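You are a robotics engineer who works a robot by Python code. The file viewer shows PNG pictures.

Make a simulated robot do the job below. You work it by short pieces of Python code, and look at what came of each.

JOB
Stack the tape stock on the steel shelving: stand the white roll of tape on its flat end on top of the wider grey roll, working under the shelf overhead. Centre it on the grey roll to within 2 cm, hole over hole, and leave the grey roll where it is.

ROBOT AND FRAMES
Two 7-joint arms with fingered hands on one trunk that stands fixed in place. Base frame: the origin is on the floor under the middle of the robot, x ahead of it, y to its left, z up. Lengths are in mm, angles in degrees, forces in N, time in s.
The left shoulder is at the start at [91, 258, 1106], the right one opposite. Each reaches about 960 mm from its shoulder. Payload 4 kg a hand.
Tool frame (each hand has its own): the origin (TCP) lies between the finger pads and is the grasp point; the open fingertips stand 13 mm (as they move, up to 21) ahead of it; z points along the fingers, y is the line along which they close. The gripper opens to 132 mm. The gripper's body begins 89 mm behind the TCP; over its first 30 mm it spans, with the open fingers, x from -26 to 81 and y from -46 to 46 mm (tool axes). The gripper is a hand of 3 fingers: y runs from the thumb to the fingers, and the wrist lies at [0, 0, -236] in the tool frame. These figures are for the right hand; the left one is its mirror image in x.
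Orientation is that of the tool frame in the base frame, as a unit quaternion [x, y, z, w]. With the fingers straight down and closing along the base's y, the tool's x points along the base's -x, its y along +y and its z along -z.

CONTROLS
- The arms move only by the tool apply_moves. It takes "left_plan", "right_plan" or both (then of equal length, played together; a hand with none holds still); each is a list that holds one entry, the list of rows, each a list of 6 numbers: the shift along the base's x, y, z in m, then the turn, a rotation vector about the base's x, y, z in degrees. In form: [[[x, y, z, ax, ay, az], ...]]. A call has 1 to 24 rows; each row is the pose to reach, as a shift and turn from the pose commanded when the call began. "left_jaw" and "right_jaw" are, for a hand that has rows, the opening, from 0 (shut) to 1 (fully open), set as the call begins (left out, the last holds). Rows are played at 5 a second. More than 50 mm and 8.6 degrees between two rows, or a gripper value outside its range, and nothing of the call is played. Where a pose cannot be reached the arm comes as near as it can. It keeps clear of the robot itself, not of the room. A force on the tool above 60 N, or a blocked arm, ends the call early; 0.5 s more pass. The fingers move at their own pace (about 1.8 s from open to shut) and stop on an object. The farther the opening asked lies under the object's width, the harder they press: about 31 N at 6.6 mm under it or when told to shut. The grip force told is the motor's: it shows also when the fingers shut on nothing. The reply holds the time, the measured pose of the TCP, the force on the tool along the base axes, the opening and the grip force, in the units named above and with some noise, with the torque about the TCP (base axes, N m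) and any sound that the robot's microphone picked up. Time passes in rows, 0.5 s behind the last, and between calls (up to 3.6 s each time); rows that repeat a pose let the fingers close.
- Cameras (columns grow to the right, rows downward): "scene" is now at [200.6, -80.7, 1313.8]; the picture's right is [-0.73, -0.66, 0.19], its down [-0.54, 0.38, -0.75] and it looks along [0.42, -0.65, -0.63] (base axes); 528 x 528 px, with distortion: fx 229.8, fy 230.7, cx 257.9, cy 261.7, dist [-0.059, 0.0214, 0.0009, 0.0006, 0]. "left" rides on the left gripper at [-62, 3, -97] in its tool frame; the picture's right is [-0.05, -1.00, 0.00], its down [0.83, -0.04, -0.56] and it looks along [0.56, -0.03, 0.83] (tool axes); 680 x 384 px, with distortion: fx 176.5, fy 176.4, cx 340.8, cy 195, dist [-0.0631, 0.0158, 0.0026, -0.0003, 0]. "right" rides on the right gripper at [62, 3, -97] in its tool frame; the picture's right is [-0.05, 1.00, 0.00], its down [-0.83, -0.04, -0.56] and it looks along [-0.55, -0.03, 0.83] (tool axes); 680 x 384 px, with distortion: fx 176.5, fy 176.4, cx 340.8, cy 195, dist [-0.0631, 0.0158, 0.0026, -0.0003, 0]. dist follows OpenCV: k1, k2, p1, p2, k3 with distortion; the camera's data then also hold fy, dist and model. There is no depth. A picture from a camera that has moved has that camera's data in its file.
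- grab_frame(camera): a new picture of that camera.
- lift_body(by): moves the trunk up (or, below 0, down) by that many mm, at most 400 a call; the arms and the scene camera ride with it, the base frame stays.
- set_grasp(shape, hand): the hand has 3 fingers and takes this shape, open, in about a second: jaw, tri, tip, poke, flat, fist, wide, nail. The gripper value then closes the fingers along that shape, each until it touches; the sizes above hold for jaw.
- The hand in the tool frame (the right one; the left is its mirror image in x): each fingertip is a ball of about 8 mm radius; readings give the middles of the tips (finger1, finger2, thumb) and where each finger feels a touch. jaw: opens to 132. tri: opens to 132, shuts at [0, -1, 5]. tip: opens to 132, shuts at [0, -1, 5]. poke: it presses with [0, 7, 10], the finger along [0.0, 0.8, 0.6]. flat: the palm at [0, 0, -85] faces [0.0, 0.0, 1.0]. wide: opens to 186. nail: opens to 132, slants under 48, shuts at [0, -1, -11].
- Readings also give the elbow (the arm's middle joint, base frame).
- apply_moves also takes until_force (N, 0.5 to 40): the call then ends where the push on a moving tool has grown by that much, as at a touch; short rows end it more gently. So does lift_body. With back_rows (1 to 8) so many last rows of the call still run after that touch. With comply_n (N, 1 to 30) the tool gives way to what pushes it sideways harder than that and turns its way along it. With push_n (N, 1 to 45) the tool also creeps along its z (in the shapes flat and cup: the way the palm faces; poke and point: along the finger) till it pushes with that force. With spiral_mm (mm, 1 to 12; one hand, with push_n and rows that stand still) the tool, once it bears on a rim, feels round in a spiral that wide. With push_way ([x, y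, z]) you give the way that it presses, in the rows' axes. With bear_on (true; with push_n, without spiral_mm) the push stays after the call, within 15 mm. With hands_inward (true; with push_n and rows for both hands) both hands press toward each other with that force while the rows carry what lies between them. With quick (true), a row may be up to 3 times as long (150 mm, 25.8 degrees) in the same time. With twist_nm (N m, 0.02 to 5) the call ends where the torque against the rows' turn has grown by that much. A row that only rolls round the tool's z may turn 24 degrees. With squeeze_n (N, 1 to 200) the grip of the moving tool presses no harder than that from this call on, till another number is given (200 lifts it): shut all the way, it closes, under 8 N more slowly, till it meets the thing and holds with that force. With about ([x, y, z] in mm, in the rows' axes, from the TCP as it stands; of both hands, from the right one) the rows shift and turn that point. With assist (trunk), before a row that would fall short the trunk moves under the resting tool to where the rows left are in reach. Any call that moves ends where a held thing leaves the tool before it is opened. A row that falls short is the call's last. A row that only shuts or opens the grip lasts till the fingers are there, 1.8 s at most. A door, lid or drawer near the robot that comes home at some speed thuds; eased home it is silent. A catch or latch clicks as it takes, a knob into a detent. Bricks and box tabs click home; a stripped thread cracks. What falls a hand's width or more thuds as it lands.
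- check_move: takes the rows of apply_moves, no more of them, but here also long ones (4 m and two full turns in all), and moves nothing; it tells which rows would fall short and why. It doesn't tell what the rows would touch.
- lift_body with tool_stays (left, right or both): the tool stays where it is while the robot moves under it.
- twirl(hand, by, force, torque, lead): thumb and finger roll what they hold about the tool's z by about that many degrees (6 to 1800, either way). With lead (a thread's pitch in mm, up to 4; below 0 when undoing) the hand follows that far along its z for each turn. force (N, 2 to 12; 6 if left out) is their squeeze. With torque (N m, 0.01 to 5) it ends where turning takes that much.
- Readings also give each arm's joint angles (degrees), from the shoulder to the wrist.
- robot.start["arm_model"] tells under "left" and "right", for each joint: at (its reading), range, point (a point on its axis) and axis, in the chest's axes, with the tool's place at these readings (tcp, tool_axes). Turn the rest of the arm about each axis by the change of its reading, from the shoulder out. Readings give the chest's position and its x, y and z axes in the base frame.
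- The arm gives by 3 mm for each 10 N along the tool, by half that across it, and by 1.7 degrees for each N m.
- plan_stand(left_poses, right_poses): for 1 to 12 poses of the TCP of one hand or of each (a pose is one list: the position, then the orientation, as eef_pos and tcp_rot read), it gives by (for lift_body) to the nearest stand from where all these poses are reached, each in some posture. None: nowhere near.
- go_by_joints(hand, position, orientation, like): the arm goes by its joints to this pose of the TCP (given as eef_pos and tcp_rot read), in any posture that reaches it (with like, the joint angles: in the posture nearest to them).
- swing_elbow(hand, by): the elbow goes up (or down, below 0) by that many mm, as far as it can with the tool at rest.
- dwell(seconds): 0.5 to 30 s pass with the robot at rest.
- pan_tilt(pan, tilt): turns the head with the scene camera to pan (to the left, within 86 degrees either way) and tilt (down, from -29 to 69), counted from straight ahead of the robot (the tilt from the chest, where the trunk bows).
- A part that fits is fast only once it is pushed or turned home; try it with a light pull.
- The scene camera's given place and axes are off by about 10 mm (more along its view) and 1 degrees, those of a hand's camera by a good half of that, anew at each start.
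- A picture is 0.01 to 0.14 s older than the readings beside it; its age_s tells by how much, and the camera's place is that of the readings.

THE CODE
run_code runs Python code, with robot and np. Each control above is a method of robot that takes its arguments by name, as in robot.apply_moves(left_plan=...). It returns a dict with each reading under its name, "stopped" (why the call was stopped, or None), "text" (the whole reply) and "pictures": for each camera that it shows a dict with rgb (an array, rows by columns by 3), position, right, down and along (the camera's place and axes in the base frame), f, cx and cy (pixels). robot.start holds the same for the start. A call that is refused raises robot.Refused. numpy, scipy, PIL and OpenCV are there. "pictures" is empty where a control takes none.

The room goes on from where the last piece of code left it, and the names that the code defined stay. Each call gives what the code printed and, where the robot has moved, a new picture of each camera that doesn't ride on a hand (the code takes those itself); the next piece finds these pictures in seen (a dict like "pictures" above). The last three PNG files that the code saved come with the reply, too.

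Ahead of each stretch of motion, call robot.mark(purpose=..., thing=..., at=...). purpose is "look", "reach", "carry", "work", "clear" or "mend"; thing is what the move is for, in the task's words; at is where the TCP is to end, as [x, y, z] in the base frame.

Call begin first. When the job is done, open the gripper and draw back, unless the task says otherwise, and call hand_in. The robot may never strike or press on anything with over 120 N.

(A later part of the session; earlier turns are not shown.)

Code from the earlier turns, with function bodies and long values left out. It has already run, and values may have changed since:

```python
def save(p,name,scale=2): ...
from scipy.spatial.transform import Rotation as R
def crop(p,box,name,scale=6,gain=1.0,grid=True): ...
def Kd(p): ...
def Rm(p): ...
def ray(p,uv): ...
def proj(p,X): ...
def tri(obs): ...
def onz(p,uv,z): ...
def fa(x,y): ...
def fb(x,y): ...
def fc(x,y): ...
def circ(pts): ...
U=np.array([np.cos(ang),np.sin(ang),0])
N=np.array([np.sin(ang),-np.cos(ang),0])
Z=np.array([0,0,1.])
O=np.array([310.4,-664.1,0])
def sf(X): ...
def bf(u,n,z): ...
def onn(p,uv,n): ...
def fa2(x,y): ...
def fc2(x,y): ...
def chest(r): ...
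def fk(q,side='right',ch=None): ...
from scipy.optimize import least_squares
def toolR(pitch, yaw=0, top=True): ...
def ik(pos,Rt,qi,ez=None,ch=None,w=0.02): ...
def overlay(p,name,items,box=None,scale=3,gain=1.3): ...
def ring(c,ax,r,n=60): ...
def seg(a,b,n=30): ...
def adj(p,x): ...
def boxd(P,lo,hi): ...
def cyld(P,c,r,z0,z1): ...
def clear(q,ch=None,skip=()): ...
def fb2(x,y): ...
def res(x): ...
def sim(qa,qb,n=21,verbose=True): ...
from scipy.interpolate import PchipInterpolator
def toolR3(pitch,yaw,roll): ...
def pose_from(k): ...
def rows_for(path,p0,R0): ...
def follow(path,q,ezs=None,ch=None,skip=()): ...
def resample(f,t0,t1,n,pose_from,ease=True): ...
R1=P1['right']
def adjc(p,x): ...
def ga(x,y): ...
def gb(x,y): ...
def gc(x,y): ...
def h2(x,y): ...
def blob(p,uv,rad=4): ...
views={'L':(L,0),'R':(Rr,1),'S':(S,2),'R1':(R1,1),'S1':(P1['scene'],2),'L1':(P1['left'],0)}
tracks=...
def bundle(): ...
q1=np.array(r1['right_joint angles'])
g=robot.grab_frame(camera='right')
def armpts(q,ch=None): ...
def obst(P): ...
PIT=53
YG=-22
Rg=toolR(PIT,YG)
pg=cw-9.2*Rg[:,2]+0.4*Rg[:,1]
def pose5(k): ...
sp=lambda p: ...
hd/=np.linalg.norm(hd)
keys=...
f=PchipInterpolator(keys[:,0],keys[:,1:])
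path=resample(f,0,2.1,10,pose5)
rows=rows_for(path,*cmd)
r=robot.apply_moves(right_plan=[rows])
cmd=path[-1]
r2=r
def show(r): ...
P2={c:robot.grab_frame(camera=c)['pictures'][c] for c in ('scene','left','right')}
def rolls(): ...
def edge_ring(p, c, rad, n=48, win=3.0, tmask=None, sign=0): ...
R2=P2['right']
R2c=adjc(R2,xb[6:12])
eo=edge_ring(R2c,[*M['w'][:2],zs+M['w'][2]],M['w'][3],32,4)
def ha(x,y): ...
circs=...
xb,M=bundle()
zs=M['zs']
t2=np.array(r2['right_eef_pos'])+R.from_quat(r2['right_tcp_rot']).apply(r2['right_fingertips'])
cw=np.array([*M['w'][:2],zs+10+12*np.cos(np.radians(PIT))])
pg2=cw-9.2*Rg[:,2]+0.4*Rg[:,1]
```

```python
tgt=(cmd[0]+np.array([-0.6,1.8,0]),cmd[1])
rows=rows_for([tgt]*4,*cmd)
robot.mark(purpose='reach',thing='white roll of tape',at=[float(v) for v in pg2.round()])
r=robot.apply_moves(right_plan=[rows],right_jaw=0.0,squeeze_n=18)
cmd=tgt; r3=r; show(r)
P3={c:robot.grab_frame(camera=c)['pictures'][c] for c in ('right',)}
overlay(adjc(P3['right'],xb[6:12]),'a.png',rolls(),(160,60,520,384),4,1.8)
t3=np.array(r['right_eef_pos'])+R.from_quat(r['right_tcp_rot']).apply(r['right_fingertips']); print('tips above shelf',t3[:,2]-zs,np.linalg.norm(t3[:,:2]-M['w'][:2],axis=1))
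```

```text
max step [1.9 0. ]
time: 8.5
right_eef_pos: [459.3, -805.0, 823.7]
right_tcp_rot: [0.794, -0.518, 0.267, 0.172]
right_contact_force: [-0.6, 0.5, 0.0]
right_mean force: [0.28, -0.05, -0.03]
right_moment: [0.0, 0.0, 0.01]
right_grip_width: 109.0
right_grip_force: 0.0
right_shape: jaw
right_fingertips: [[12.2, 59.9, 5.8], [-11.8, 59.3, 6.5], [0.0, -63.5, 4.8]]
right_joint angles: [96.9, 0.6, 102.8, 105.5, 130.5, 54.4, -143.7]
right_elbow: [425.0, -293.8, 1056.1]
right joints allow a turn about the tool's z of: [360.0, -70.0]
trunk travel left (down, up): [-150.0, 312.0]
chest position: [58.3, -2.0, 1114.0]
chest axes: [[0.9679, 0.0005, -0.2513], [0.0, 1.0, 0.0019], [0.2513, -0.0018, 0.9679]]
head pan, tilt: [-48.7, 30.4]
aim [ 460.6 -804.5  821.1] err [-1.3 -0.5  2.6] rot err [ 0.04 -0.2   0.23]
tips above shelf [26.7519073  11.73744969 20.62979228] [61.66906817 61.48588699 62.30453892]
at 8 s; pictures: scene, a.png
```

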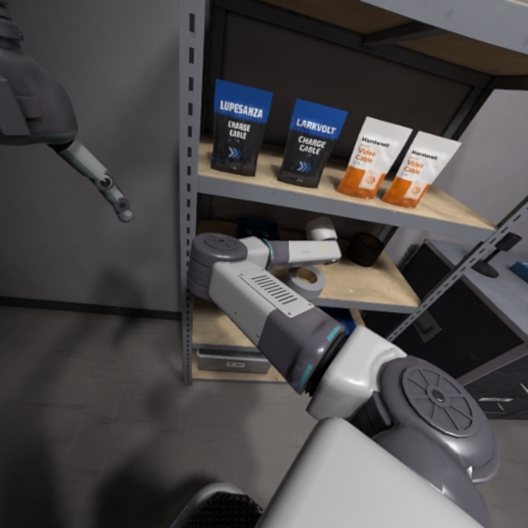

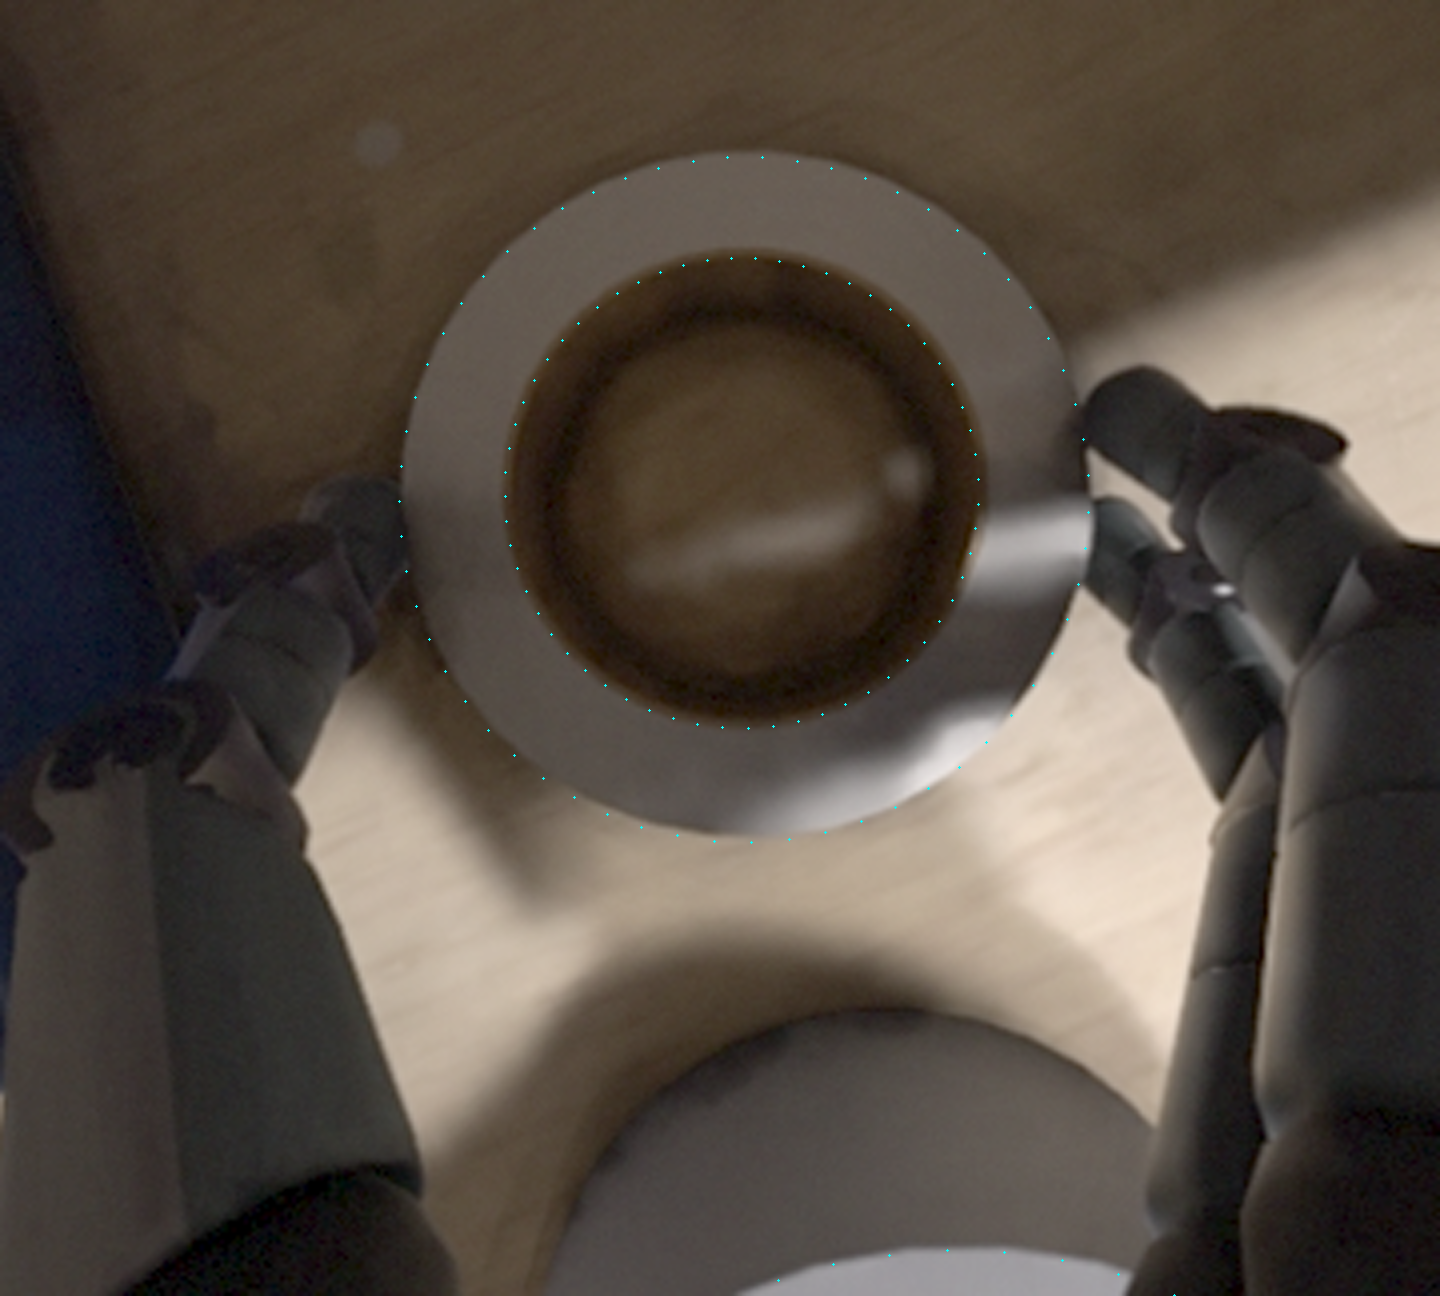

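```python
r=robot.dwell(seconds=0.5); r3=r; show(r)
P3={c:robot.grab_frame(camera=c)['pictures'][c] for c in ('right',)}
overlay(adjc(P3['right'],xb[6:12]),'a.png',rolls(),(160,60,520,384),4,1.8)
t3=np.array(r['right_eef_pos'])+R.from_quat(r['right_tcp_rot']).apply(r['right_fingertips']); print('tips above shelf',t3[:,2]-zs,np.linalg.norm(t3[:,:2]-M['w'][:2],axis=1))
```

```text
time: 9.0
right_eef_pos: [459.5, -805.0, 823.8]
right_tcp_rot: [0.794, -0.518, 0.267, 0.172]
right_contact_force: [-0.5, 0.3, 0.9]
right_mean force: [-0.19, -0.08, 0.3]
right_moment: [-0.02, 0.0, 0.02]
right_grip_width: 103.4
right_grip_force: 17.5
right_shape: jaw
right_fingertips: [[12.1, 57.7, 6.0], [-12.0, 58.3, 6.8], [-0.3, -60.8, 4.9]]
right_touch: [[10.0, 52.7, 7.8], [-10.6, 52.0, 5.5], [0.4, -54.8, 2.8]]
right_joint angles: [96.9, 0.6, 102.8, 105.5, 130.5, 54.5, -143.7]
right_elbow: [425.0, -293.8, 1056.1]
trunk travel left (down, up): [-150.0, 312.0]
chest position: [58.3, -2.0, 1114.0]
chest axes: [[0.9679, 0.0005, -0.2514], [0.0, 1.0, 0.0019], [0.2514, -0.0018, 0.9679]]
head pan, tilt: [-48.7, 30.4]
aim [ 460.6 -804.5  821.1] err [-1.1 -0.5  2.7] rot err [ 0.04 -0.2   0.23]
tips above shelf [26.63968041 11.48099117 20.45986292] [59.32173829 60.30245123 59.7946865 ]
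at 9 s; pictures: scene, a.png
```

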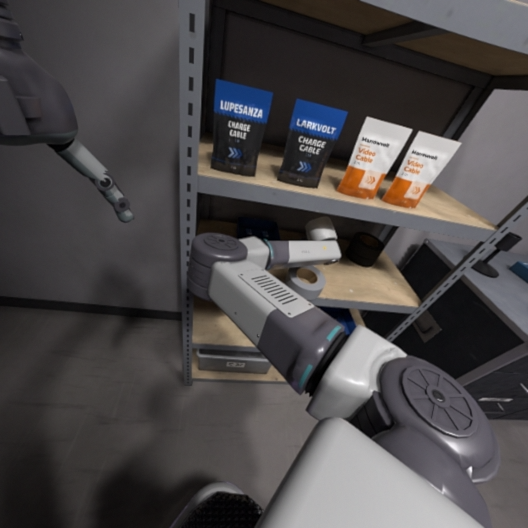

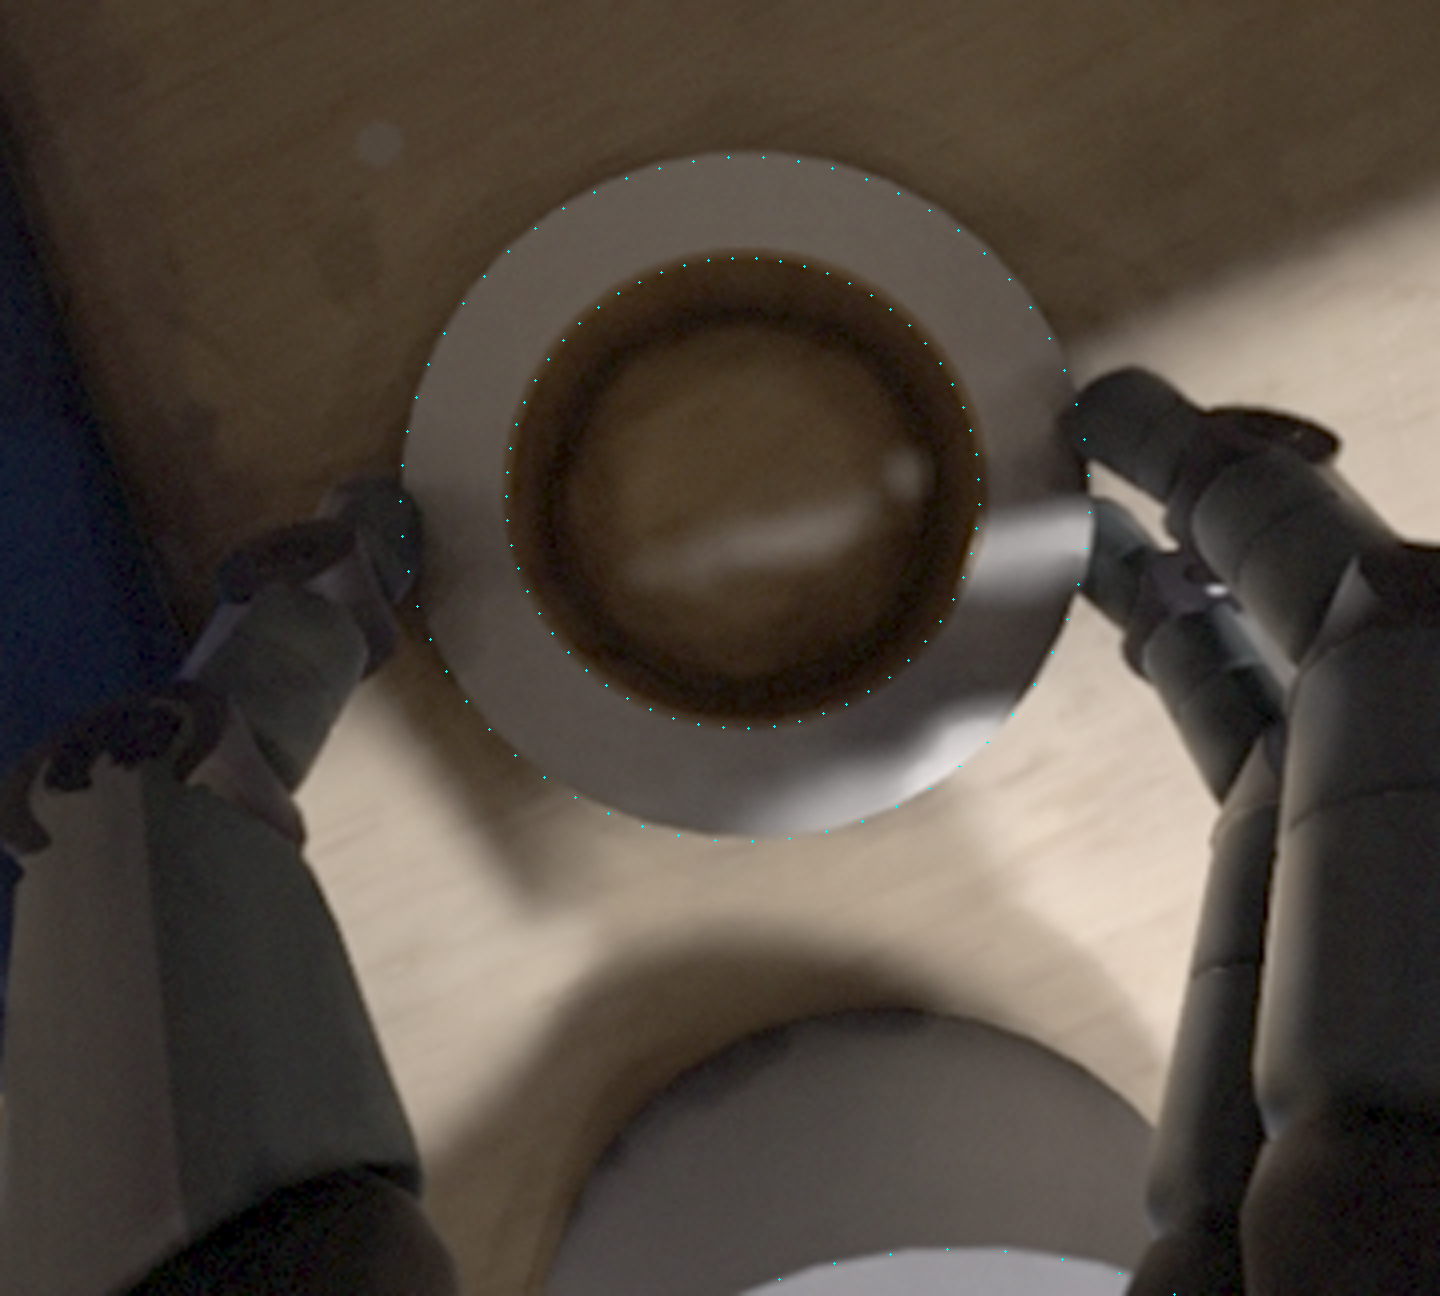

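```python
def meas(r): return np.array(r['right_eef_pos']),R.from_quat(r['right_tcp_rot']).as_matrix()
pm,Rmm=meas(r3); off=pm-cmd[0]
def fit_roll(p,c0,n0,rad,win=4,use=None):
    # fit a circle of known radius in 3-D to the rim seen in picture p
    from scipy.ndimage import map_coordinates,gaussian_filter
    g=gaussian_filter(p['rgb'].astype(float),(0.7,0.7,0)); px=[]
    a0=np.cross(n0,[1,0,0]);a0/=np.linalg.norm(a0);b0=np.cross(n0,a0)
    for a in np.linspace(0,2*np.pi,72,endpoint=False):
        d=np.cos(a)*a0+np.sin(a)*b0; rr=np.linspace(-win,win,41); uv=proj(p,c0+(rad+rr)[:,None]*d)
        if not np.isfinite(uv).all(): continue
        v=np.stack([map_coordinates(g[...,k],[uv[:,1],uv[:,0]],order=1) for k in range(3)],1)
        gr=np.linalg.norm(v[6:]-v[:-6],axis=1); i=gr.argmax()
        if 1<i<len(gr)-2 and gr[i]>4: px.append(uv[i+3])
    v=ray(p,px)
    def res(x):
        n=n0+x[3]*a0+x[4]*b0; n/=np.linalg.norm(n); c=c0+x[:3]; t=((c-p['position'])@n)/(v@n)
        return np.linalg.norm(p['position']+v*t[:,None]-c,axis=1)-rad
    s=least_squares(res,np.zeros(5),loss='cauchy',f_scale=.3); n=n0+s.x[3]*a0+s.x[4]*b0
    return c0+s.x[:3],n/np.linalg.norm(n),len(px),np.median(np.abs(s.fun))
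HW,RW=M['w'][2],M['w'][3]; HG,RG=M['g'][2],M['g'][3]
print(fit_roll(adjc(P3['right'],xb[6:12]),np.array([*M['w'][:2],zs+HW]),Z,RW))
c_top=np.array([*M['w'][:2],zs+HW]); c_top[:2]=fit_roll(adjc(P3['right'],xb[6:12]),c_top,Z,RW)[0][:2]
ct=Rmm.T@(c_top-pm); nt=Rmm.T@Z; print('roll top centre in tool',ct,nt)
G=sp(np.array([*M['g'][:2],0]))[:2]; print('grey',G)
def poseR(k):  # k: u,n,z of the middle of the roll's bottom, pitch, yaw
    Rt=toolR(k[3],k[4]); return bf(*k[:3])-Rt@(ct-HW*nt),Rt
def roll_clear(p,Rt):
    cb=p+Rt@(ct-HW*nt); n=Rt@nt; P=np.r_[ring(cb,n,RW,72),ring(cb+HW*n,n,RW,72),ring(cb,n,38,36)]
    return round(cyld(sf(P),G,RG,zs,zs+HG).min(),1),round(P[:,2].min()-zs,1)
k0=[*sp(pm+Rmm@(ct-HW*nt)),PIT,YG]; print(k0)
ZT=zs+HG
keys=np.array([[0,*k0],[1,k0[0]-1,k0[1]-2,zs+22,50,-22],[2,-6,196,zs+50,40,-22],[3,-10,160,ZT+24,36,-22],[4,8,105,ZT+24,39,-21],[5,36,63,ZT+18,50,-19],[5.5,G[0],G[1],ZT+10,PIT,-18]])
f=PchipInterpolator(keys[:,0],keys[:,1:])
path=resample(f,0,5.5,22,poseR)
q3=np.array(r3['right_joint angles']); CH=chest(r3)
dq=pm-fk(q3)[0]; print('fk offset',dq)
CH=(CH[0]+dq,CH[1])
q=q3
for i,(p,Rt) in enumerate(path):
    q,e=ik(p,Rt,q,1055,w=0.3); c=clear(q); print(i+1,sf(p),q.round(0),round(e,1),'roll-grey/shelf',roll_clear(p,Rt),{k:c[k] for k in c if k in('upper','bin')})
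rows=rows_for([(p-off,Rt) for p,Rt in path],*cmd)
print(robot.check_move(right_plan=[rows])['text'])
```

```text
(array([ 462.14015494, -810.51441983,  823.65811666]), array([-0.0123521 , -0.01093112,  0.99986396]), 66, np.float64(0.11773818597335506))
roll top centre in tool [ 4.60112088 -0.18590032  4.04778386] [ 0.60240908 -0.00347728 -0.79817993]
grey [44.38935174 52.73232384]
[np.float64(1.5579208207600397), np.float64(210.85499718936882), np.float64(799.459751079477), 53, -22]
fk offset [ 3.99991751 -2.54164831 -2.73019375]
1 [  3.7 204.6 831.2] [  97.    0.  102.  106.  130.   54. -144.] 0.0 roll-grey/shelf (np.float64(42.9), np.float64(7.0)) {'upper': (33, 'wrist'), 'bin': (34, 'fing')}
2 [  3.4 202.8 841.8] [  97.   -1.  102.  108.  132.   54. -145.] 0.0 roll-grey/shelf (np.float64(41.1), np.float64(16.1)) {'upper': (27, 'wrist'), 'bin': (34, 'fing')}
3 [  2.7 200.4 850.3] [  97.   -2.  102.  109.  134.   53. -146.] 0.0 roll-grey/shelf (np.float64(39.1), np.float64(22.9)) {'upper': (23, 'wrist'), 'bin': (35, 'fing')}
4 [  1.7 197.4 856.1] [  97.   -3.  102.  111.  138.   52. -149.] 0.0 roll-grey/shelf (np.float64(36.9), np.float64(26.8)) {'upper': (24, 'wrist'), 'bin': (36, 'fing')}
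5 [  0.5 193.9 861.3] [  97.   -4.  103.  113.  142.   51. -151.] 0.0 roll-grey/shelf (np.float64(34.6), np.float64(30.2)) {'upper': (25, 'wrist'), 'bin': (38, 'fing')}
6 [ -0.7 189.9 866.6] [  98.   -5.  104.  114.  145.   50. -154.] 0.0 roll-grey/shelf (np.float64(32.5), np.float64(33.8)) {'upper': (26, 'wrist'), 'bin': (40, 'fing')}
7 [ -2.1 184.1 873.1] [  98.   -6.  105.  116.  149.   49. -157.] 0.0 roll-grey/shelf (np.float64(30.1), np.float64(38.9)) {'upper': (26, 'wrist'), 'bin': (44, 'fing')}
8 [ -3.4 175.5 880.8] [  98.   -8.  105.  118.  152.   49. -159.] 0.0 roll-grey/shelf (np.float64(25.2), np.float64(45.4)) {'upper': (24, 'wrist'), 'bin': (49, 'fing')}
9 [ -4.5 164.7 887.8] [  98.   -9.  105.  121.  154.   50. -161.] 0.0 roll-grey/shelf (np.float64(17.0), np.float64(51.5)) {'upper': (24, 'wrist'), 'bin': (53, 'fing')}
10 [ -5.2 151.4 892.3] [  98.  -10.  105.  123.  156.   51. -162.] 0.0 roll-grey/shelf (np.float64(9.4), np.float64(55.4)) {'upper': (31, 'wrist'), 'bin': (56, 'fing')}
11 [ -3.8 136.7 892.6] [  98.  -12.  106.  126.  157.   52. -163.] 0.0 roll-grey/shelf (np.float64(8.3), np.float64(55.8)) {'upper': (39, 'wrist'), 'bin': (56, 'fing')}
12 [  0.3 122.9 892.7] [  98.  -13.  106.  128.  157.   54. -163.] 0.0 roll-grey/shelf (np.float64(8.9), np.float64(56.4)) {'upper': (45, 'wrist'), 'bin': (56, 'fing')}
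13 [  5.2 109.7 892.9] [  98.  -15.  106.  131.  156.   55. -163.] 0.0 roll-grey/shelf (np.float64(9.6), np.float64(57.2)) {'upper': (51, 'wrist'), 'bin': (59, 'fing')}
14 [ 10.6  97.3 893.1] [  98.  -16.  106.  133.  156.   57. -162.] 0.0 roll-grey/shelf (np.float64(10.6), np.float64(58.1)) {'upper': (55, 'wrist'), 'bin': (64, 'fing')}
15 [ 15.9  86.6 893.2] [  98.  -18.  105.  135.  154.   58. -161.] 0.0 roll-grey/shelf (np.float64(11.7), np.float64(59.2)) {'upper': (57, 'wrist'), 'bin': (69, 'fing')}
16 [ 20.9  78.6 892.9] [  97.  -18.  104.  136.  151.   60. -159.] 0.0 roll-grey/shelf (np.float64(12.8), np.float64(60.4)) {'upper': (55, 'wrist')}
17 [ 25.6  72.  892.3] [  97.  -19.  103.  137.  147.   62. -158.] 0.0 roll-grey/shelf (np.float64(13.8), np.float64(61.4)) {'upper': (52, 'wrist')}
18 [ 30.2  65.9 891.4] [  97.  -19.  101.  138.  144.   64. -156.] 0.0 roll-grey/shelf (np.float64(14.7), np.float64(62.2)) {'upper': (50, 'wrist')}
19 [ 34.9  60.1 890.2] [  97.  -20.  100.  139.  141.   66. -155.] 0.0 roll-grey/shelf (np.float64(15.2), np.float64(62.8)) {'upper': (47, 'wrist')}
20 [ 39.9  54.  888.1] [  97.  -20.   99.  139.  138.   68. -154.] 0.0 roll-grey/shelf (np.float64(14.8), np.float64(62.4)) {'upper': (46, 'wrist')}
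21 [ 44.   49.2 884.4] [  97.  -20.   99.  139.  137.   69. -154.] 0.0 roll-grey/shelf (np.float64(12.4), np.float64(59.9)) {'upper': (46, 'wrist')}
22 [ 46.2  46.9 881.4] [  97.  -20.   99.  139.  136.   69. -154.] 0.0 roll-grey/shelf (np.float64(9.8), np.float64(57.4)) {'upper': (47, 'wrist')}
max step [14.8  2.3]
every row is in reach
right fingertips at the last pose, as now bent (base frame): [[331.0, -702.0, 884.0], [322.0, -685.0, 869.0], [432.0, -638.0, 877.0]]
at 9 s; pictures: scene
```

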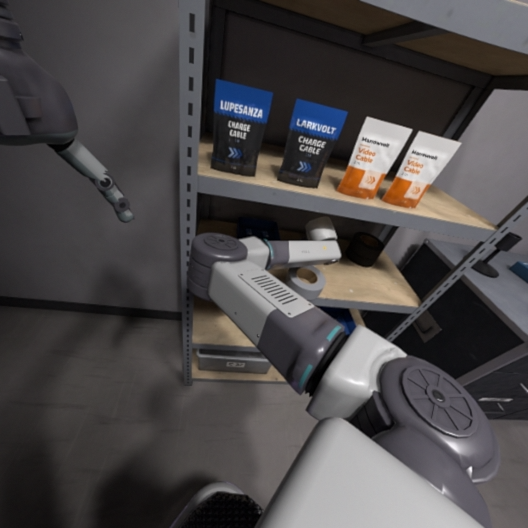

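```python
keys=np.array([[0,*k0],[1,k0[0]-1,k0[1]-2,zs+22,50,-22],[2,-6,196,zs+52,40,-22],[3,-10,158,ZT+28,36,-22],[4,8,105,ZT+28,39,-20],[5,36,63,ZT+20,50,-17],[5.5,G[0],G[1],ZT+10,PIT,-15]])
f=PchipInterpolator(keys[:,0],keys[:,1:])
path=[(p-off,Rt) for p,Rt in resample(f,0,2.1,7,poseR)]
rows=rows_for(path,*cmd)
robot.mark(purpose='carry',thing='white roll of tape',at=[float(v) for v in poseR(f(5.5))[0].round()])
r=robot.apply_moves(right_plan=[rows]); cmd=path[-1]; r4=r; show(r)
P4={c:robot.grab_frame(camera=c)['pictures'][c] for c in ('right','scene')}
def roll_now(r,P):
    pm,Rt=meas(r); pc=adjc(P['right'],xb[6:12]); c,n,k,e=fit_roll(pc,pm+Rt@ct,Rt@nt,RW,5)
    print('in tool',(Rt.T@(c-pm)).round(1),(Rt.T@n).round(3),'tilt vs grasp',np.degrees(np.arccos(n@(Rt@nt))).round(1),k,round(e,2))
    overlay(pc,'a.png',[(ring(c,n,RW),(255,0,0))]+rolls()[:2],(160,60,520,384),4,1.8); return c,n
c4,n4=roll_now(r,P4)
crop(P4['scene'],(240,170,400,320),'c.png',7,1.5)
```

```text
max step [12.3  2.7]
time: 10.8
right_eef_pos: [439.0, -794.0, 877.6]
right_tcp_rot: [0.758, -0.495, 0.356, 0.234]
right_contact_force: [1.2, -0.5, -2.9]
right_moment: [0.02, -0.01, 0.0]
right_grip_width: 96.6
right_grip_force: 17.8
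right_shape: jaw
right_fingertips: [[12.3, 53.1, 6.2], [-11.8, 58.6, 5.3], [0.2, -58.0, 4.3]]
right_touch: [[8.3, 54.1, 13.1], [-11.3, 53.3, 5.4], [0.6, -51.7, 3.3]]
right_joint angles: [93.2, -7.0, 101.3, 116.3, 149.3, 52.3, -152.7]
right_elbow: [427.8, -248.4, 1037.4]
right joints allow a turn about the tool's z of: [360.0, -60.0]
trunk travel left (down, up): [-150.0, 312.0]
chest position: [58.0, -2.0, 1113.5]
chest axes: [[0.9681, 0.0004, -0.2505], [0.0, 1.0, 0.0018], [0.2505, -0.0018, 0.9681]]
head pan, tilt: [-48.7, 30.4]
aim [ 440.6 -793.2  873.8] err [-1.6 -0.8  3.8] rot err [0.11 0.19 0.05]
in tool [4.8 0.5 5.5] [ 0.715  0.014 -0.699] tilt vs grasp 8.7 47 0.09
at 11 s; pictures: scene, a.png, c.png
```

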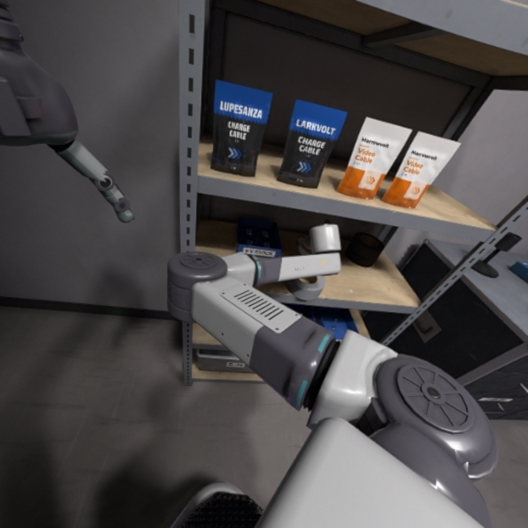

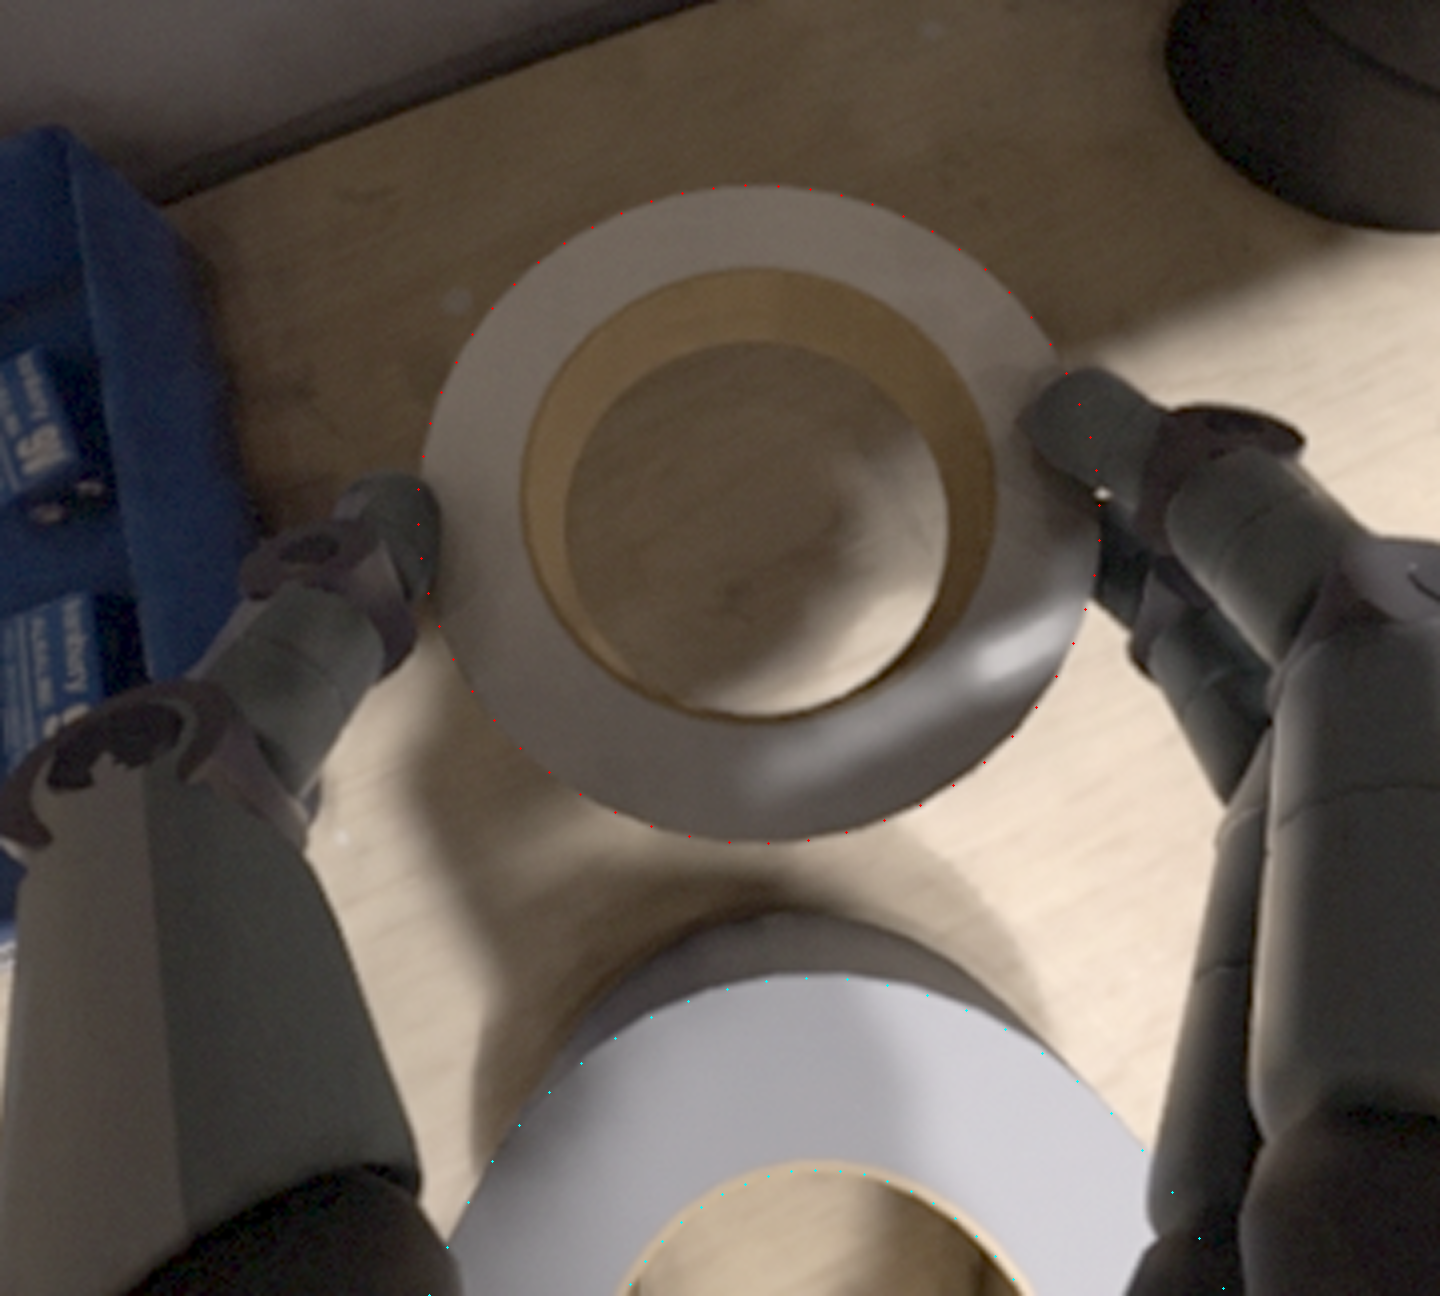

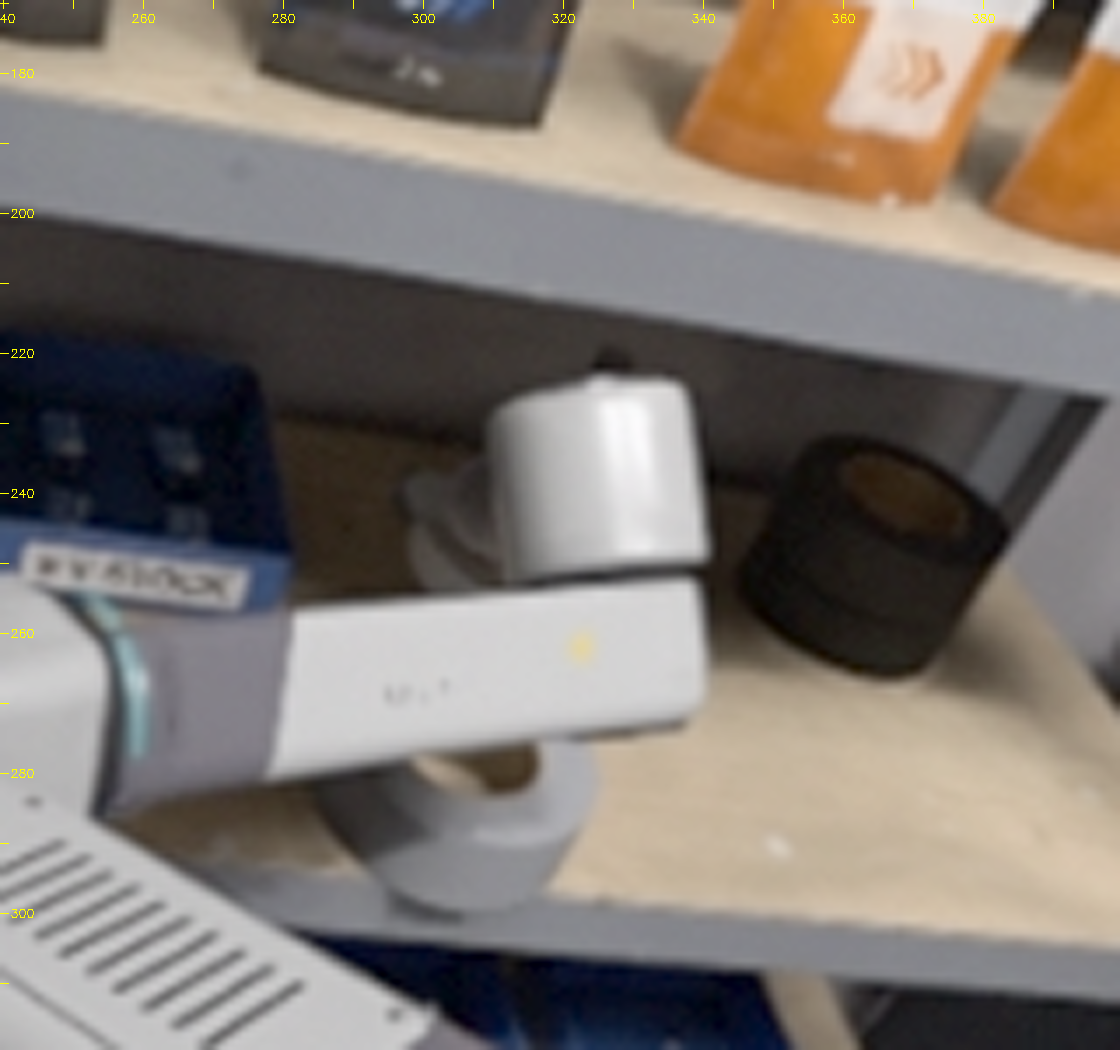

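```python
r=robot.dwell(seconds=0.6); r5=r; show(r)
P5={c:robot.grab_frame(camera=c)['pictures'][c] for c in ('right',)}
pm,Rt=meas(r4); ct_old,nt_old=ct,nt; ct=Rt.T@(c4-pm); nt=Rt.T@n4
c5,n5=roll_now(r,P5); print('world normal',n5.round(3))
```

```text
time: 11.4
right_eef_pos: [439.3, -794.1, 877.4]
right_tcp_rot: [0.758, -0.494, 0.357, 0.233]
right_contact_force: [0.0, 0.8, -2.8]
right_mean force: [-0.17, 0.15, -1.71]
right_moment: [0.03, 0.02, 0.0]
right_grip_width: 96.6
right_grip_force: 18.2
right_shape: jaw
right_fingertips: [[12.3, 53.1, 6.2], [-11.8, 58.6, 5.3], [0.2, -58.0, 4.3]]
right_touch: [[7.9, 54.3, 12.4], [-10.2, 54.0, 4.8], [-0.6, -52.3, 3.0]]
right_joint angles: [93.2, -6.9, 101.3, 116.2, 149.3, 52.3, -152.7]
right_elbow: [427.8, -248.4, 1037.4]
trunk travel left (down, up): [-150.0, 312.0]
chest position: [58.0, -2.1, 1113.5]
chest axes: [[0.9681, 0.0005, -0.2505], [0.0, 1.0, 0.0019], [0.2505, -0.0018, 0.9681]]
head pan, tilt: [-48.7, 30.4]
aim [ 440.6 -793.2  873.8] err [-1.3 -0.9  3.6] rot err [0.1  0.07 0.2 ]
in tool [4.8 0.7 5.5] [ 0.715  0.014 -0.699] tilt vs grasp 0.0 64 0.07
world normal [-0.046  0.071  0.996]
at 11 s; pictures: scene, a.png
```

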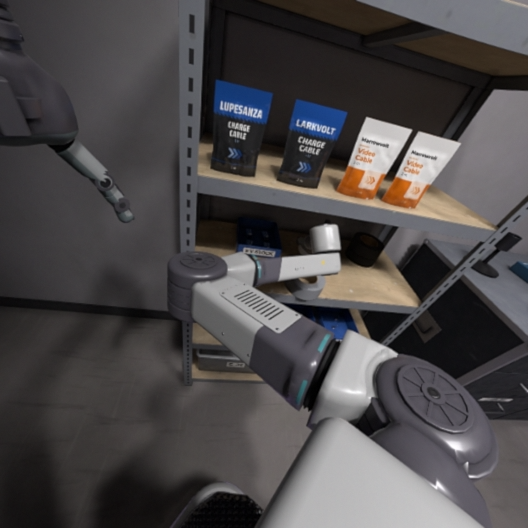

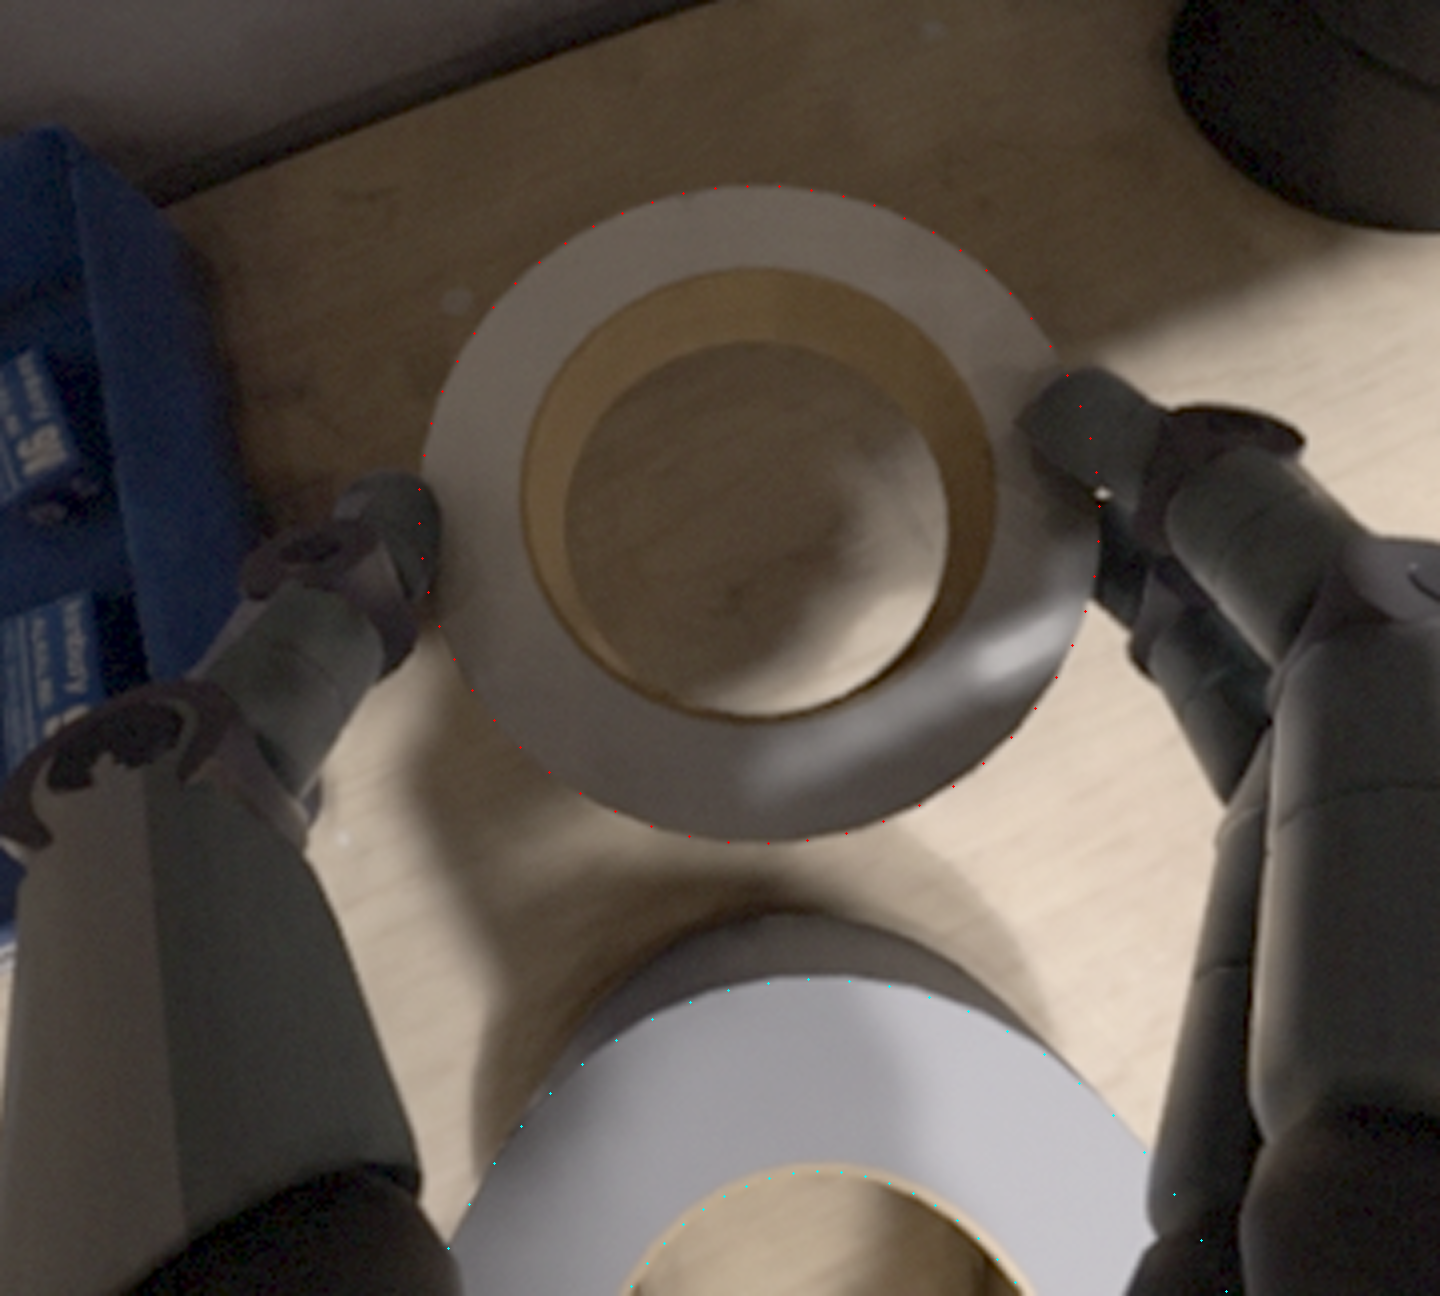

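```python
pm,Rmm=meas(r5); ct=Rmm.T@(c5-pm); nt=Rmm.T@n5; off=pm-cmd[0]
q5=np.array(r5['right_joint angles']); CH=chest(r5); CH=(CH[0]+pm-fk(q5)[0],CH[1])
PL=np.degrees(np.arctan2(-nt[2],nt[0])); print('level pitch',PL)
def level(Rt):
    n=Rt@nt; ax=np.cross(n,Z); return R.from_rotvec(ax/np.linalg.norm(ax)*np.arcsin(np.linalg.norm(ax))).as_matrix()@Rt
fixr=toolR(PL,0).T@level(toolR(PL,0))
def poseR2(k):
    Rt=toolR(k[3],k[4])@R.from_rotvec(R.from_matrix(fixr).as_rotvec()*k[5]).as_matrix(); return bf(*k[:3])-Rt@(ct-HW*nt),Rt
p_now=np.degrees(np.arcsin(-cmd[1][2,2])); k0=[*sp(pm+cmd[1]@(ct-HW*nt)),p_now,-22,0]; print(k0)
for YF in (-18,-12,-6):
    keys=np.array([[0,*k0],[1,-9,160,ZT+22,37.5,-22,0.2],[2,8,108,ZT+24,39,(-22*2+YF)/3,.6],[3,37,63,ZT+17,43,YF,.9],[3.5,G[0],G[1],ZT+8,PL,YF,1]])
    f=PchipInterpolator(keys[:,0],keys[:,1:])
    path=resample(f,0,3.5,13,poseR2)
    q=q5
    for i,(p,Rt) in enumerate(path):
        q,e=ik(p,Rt,q,1030,w=0.3); c=clear(q)
        if YF==-12 or i==12: print(i+1,sf(p),q.round(0),round(e,1),'roll-grey/shelf',roll_clear(p,Rt),{k:c[k] for k in c if k in('upper','bin','grey')})
    pe,Re=path[-1]
    rows=rows_for([(p-off,Rt) for p,Rt in path+[(pe-10*Z,Re),(pe+20*Z,Re),(pe+45*Z-20*U,Re)]],*cmd)
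    print(YF,robot.check_move(right_plan=[rows])['text'])
```

```text
level pitch 44.337538418768375
[np.float64(-6.4898599650257465), np.float64(191.592806298968), np.float64(853.7603983118338), np.float64(39.42514285714286), -22, 0]
13 [ 47.3  46.  879.4] [ 101.  -23.  109.  141.  152.   60. -164.] 4.3 roll-grey/shelf (np.float64(8.0), np.float64(55.6)) {'grey': (14, 'fing')}
max step [32.   1.3]
-18 every row is in reach
right fingertips at the last pose, as now bent (base frame): [[321.0, -712.0, 928.0], [308.0, -699.0, 912.0], [415.0, -652.0, 919.0]]
1 [ -3.9 177.4 882. ] [  93.   -8.  101.  118.  150.   53. -153.] 0.0 roll-grey/shelf (np.float64(23.9), np.float64(53.6)) {'upper': (20, 'wrist'), 'grey': (55, 'fing'), 'bin': (49, 'fing')}
2 [ -4.8 164.6 889. ] [  93.   -9.  101.  120.  152.   53. -155.] 0.0 roll-grey/shelf (np.float64(17.3), np.float64(59.9)) {'upper': (17, 'wrist'), 'grey': (56, 'fing'), 'bin': (54, 'fing')}
3 [ -4.8 149.5 892.4] [  93.  -11.  101.  123.  153.   55. -156.] 0.0 roll-grey/shelf (np.float64(15.6), np.float64(63.1)) {'upper': (23, 'wrist'), 'grey': (55, 'fing'), 'bin': (56, 'fing')}
4 [ -2.  134.6 893.4] [  93.  -12.  102.  126.  154.   56. -157.] 0.0 roll-grey/shelf (np.float64(16.8), np.float64(64.3)) {'upper': (30, 'wrist'), 'grey': (52, 'fing'), 'bin': (55, 'fing')}
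5 [  2.6 120.9 894.1] [  93.  -14.  102.  129.  155.   58. -158.] 0.0 roll-grey/shelf (np.float64(17.7), np.float64(65.3)) {'upper': (38, 'wrist'), 'grey': (46, 'fing'), 'bin': (56, 'fing')}
6 [  7.8 107.8 894.5] [  93.  -15.  102.  131.  155.   60. -159.] 0.0 roll-grey/shelf (np.float64(18.5), np.float64(66.0)) {'upper': (45, 'wrist'), 'grey': (40, 'fing'), 'bin': (60, 'fing')}
7 [ 13.3  95.4 894.6] [  93.  -16.  103.  134.  156.   62. -160.] 0.0 roll-grey/shelf (np.float64(19.1), np.float64(66.6)) {'upper': (53, 'wrist'), 'grey': (36, 'fing'), 'bin': (66, 'fing')}
8 [ 19.   84.9 894. ] [  93.  -17.  103.  135.  156.   64. -162.] 0.0 roll-grey/shelf (np.float64(19.0), np.float64(66.6)) {'upper': (59, 'wrist'), 'grey': (34, 'fing')}
9 [ 24.9  75.6 892.9] [  93.  -18.  103.  137.  156.   66. -163.] 0.0 roll-grey/shelf (np.float64(18.6), np.float64(66.2)) {'upper': (65, 'wrist'), 'grey': (32, 'fing')}
10 [ 31.1  66.6 891.3] [  93.  -19.  103.  139.  156.   68. -164.] 0.0 roll-grey/shelf (np.float64(17.8), np.float64(65.3)) {'grey': (28, 'fing')}
11 [ 38.1  57.1 888.8] [  93.  -20.  103.  140.  155.   70. -165.] 0.0 roll-grey/shelf (np.float64(16.2), np.float64(63.7)) {'grey': (24, 'fing')}
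12 [ 43.9  49.1 883.9] [  93.  -21.  104.  141.  155.   70. -165.] 0.0 roll-grey/shelf (np.float64(12.1), np.float64(59.7)) {'grey': (18, 'fing')}
13 [ 46.6  45.7 879.4] [  93.  -22.  104.  141.  155.   70. -165.] 0.0 roll-grey/shelf (np.float64(8.0), np.float64(55.6)) {'grey': (14, 'fing')}
max step [32.   1.9]
-12 every row is in reach
right fingertips at the last pose, as now bent (base frame): [[325.0, -716.0, 928.0], [310.0, -705.0, 912.0], [412.0, -647.0, 919.0]]
13 [ 45.8  45.6 879.4] [  93.  -19.  105.  141.  156.   76. -172.] 0.0 roll-grey/shelf (np.float64(8.0), np.float64(55.6)) {'grey': (14, 'fing')}
max step [32.   2.5]
-6 every row is in reach
right fingertips at the last pose, as now bent (base frame): [[328.0, -720.0, 928.0], [312.0, -710.0, 912.0], [408.0, -642.0, 919.0]]
at 11 s; pictures: scene
```

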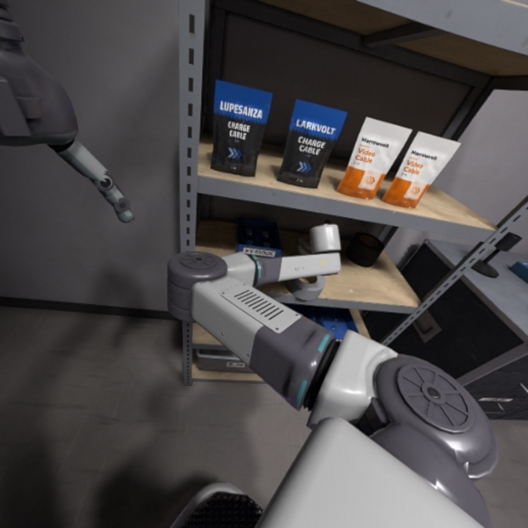

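```python
YF=-12
keys=np.array([[0,*k0],[1,-9,160,ZT+21,37.5,-22,0.2],[2,8,108,ZT+23,39,(-22*2+YF)/3,.6],[3,37,63,ZT+17,43,YF,.9],[3.5,G[0],G[1],ZT+8,PL,YF,1]])
f=PchipInterpolator(keys[:,0],keys[:,1:])
pathm=resample(f,0,3.5,13,poseR2); path=[(p-off,Rt) for p,Rt in pathm]
rows=rows_for(path,*cmd)
robot.mark(purpose='carry',thing='white roll of tape',at=[float(v) for v in (pathm[-1][0]-8*Z).round()])
r=robot.apply_moves(right_plan=[rows]); cmd=path[-1]; r6=r; show(r)
P6={c:robot.grab_frame(camera=c)['pictures'][c] for c in ('right','scene','left')}
c6,n6=roll_now(r,P6); print('white top',c6.round(1),n6.round(3),'bottom over grey',c6[2]-HW-ZT,'offset',(c6-HW*n6)[:2]-M['g'][:2])
crop(P6['left'],(460,90,660,290),'b.png',6,1.3)
crop(P6['scene'],(240,200,400,330),'c.png',7,1.5)
```

```text
max step [15.4  1.9]
time: 14.5
right_eef_pos: [375.2, -661.3, 878.0]
right_tcp_rot: [0.814, -0.433, 0.337, 0.189]
right_contact_force: [-0.1, 1.0, -1.7]
right_moment: [-0.02, 0.02, -0.02]
right_grip_width: 96.5
right_grip_force: 18.3
right_shape: jaw
right_fingertips: [[11.7, 52.3, 4.9], [-11.8, 58.6, 5.3], [0.2, -58.0, 4.3]]
right_touch: [[8.2, 54.3, 12.6], [-10.6, 53.9, 5.7], [0.5, -52.5, 3.2]]
right_joint angles: [74.2, -21.1, 93.3, 141.0, 158.2, 78.9, -150.8]
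right_elbow: [376.6, -163.6, 939.7]
right joints allow a turn about the tool's z of: [90.0, -30.0]
trunk travel left (down, up): [-150.0, 312.0]
chest position: [56.6, -1.8, 1115.7]
chest axes: [[0.9683, 0.0003, -0.2498], [0.0, 1.0, 0.0014], [0.2498, -0.0014, 0.9683]]
head pan, tilt: [-48.7, 30.4]
aim [ 377.  -662.   875.8] err [-1.8  0.7  2.2] rot err [ 0.12  0.18 -0.  ]
in tool [5.8 0.8 5.3] [ 0.734 -0.011 -0.679] tilt vs grasp 2.2 65 0.11
white top [ 378.9 -668.2  878.4] [ 0.04  -0.011  0.999] bottom over grey 7.492793369508831 offset [-1.16847235  1.30260732]
at 14 s; pictures: scene, a.png, b.png, c.png
```

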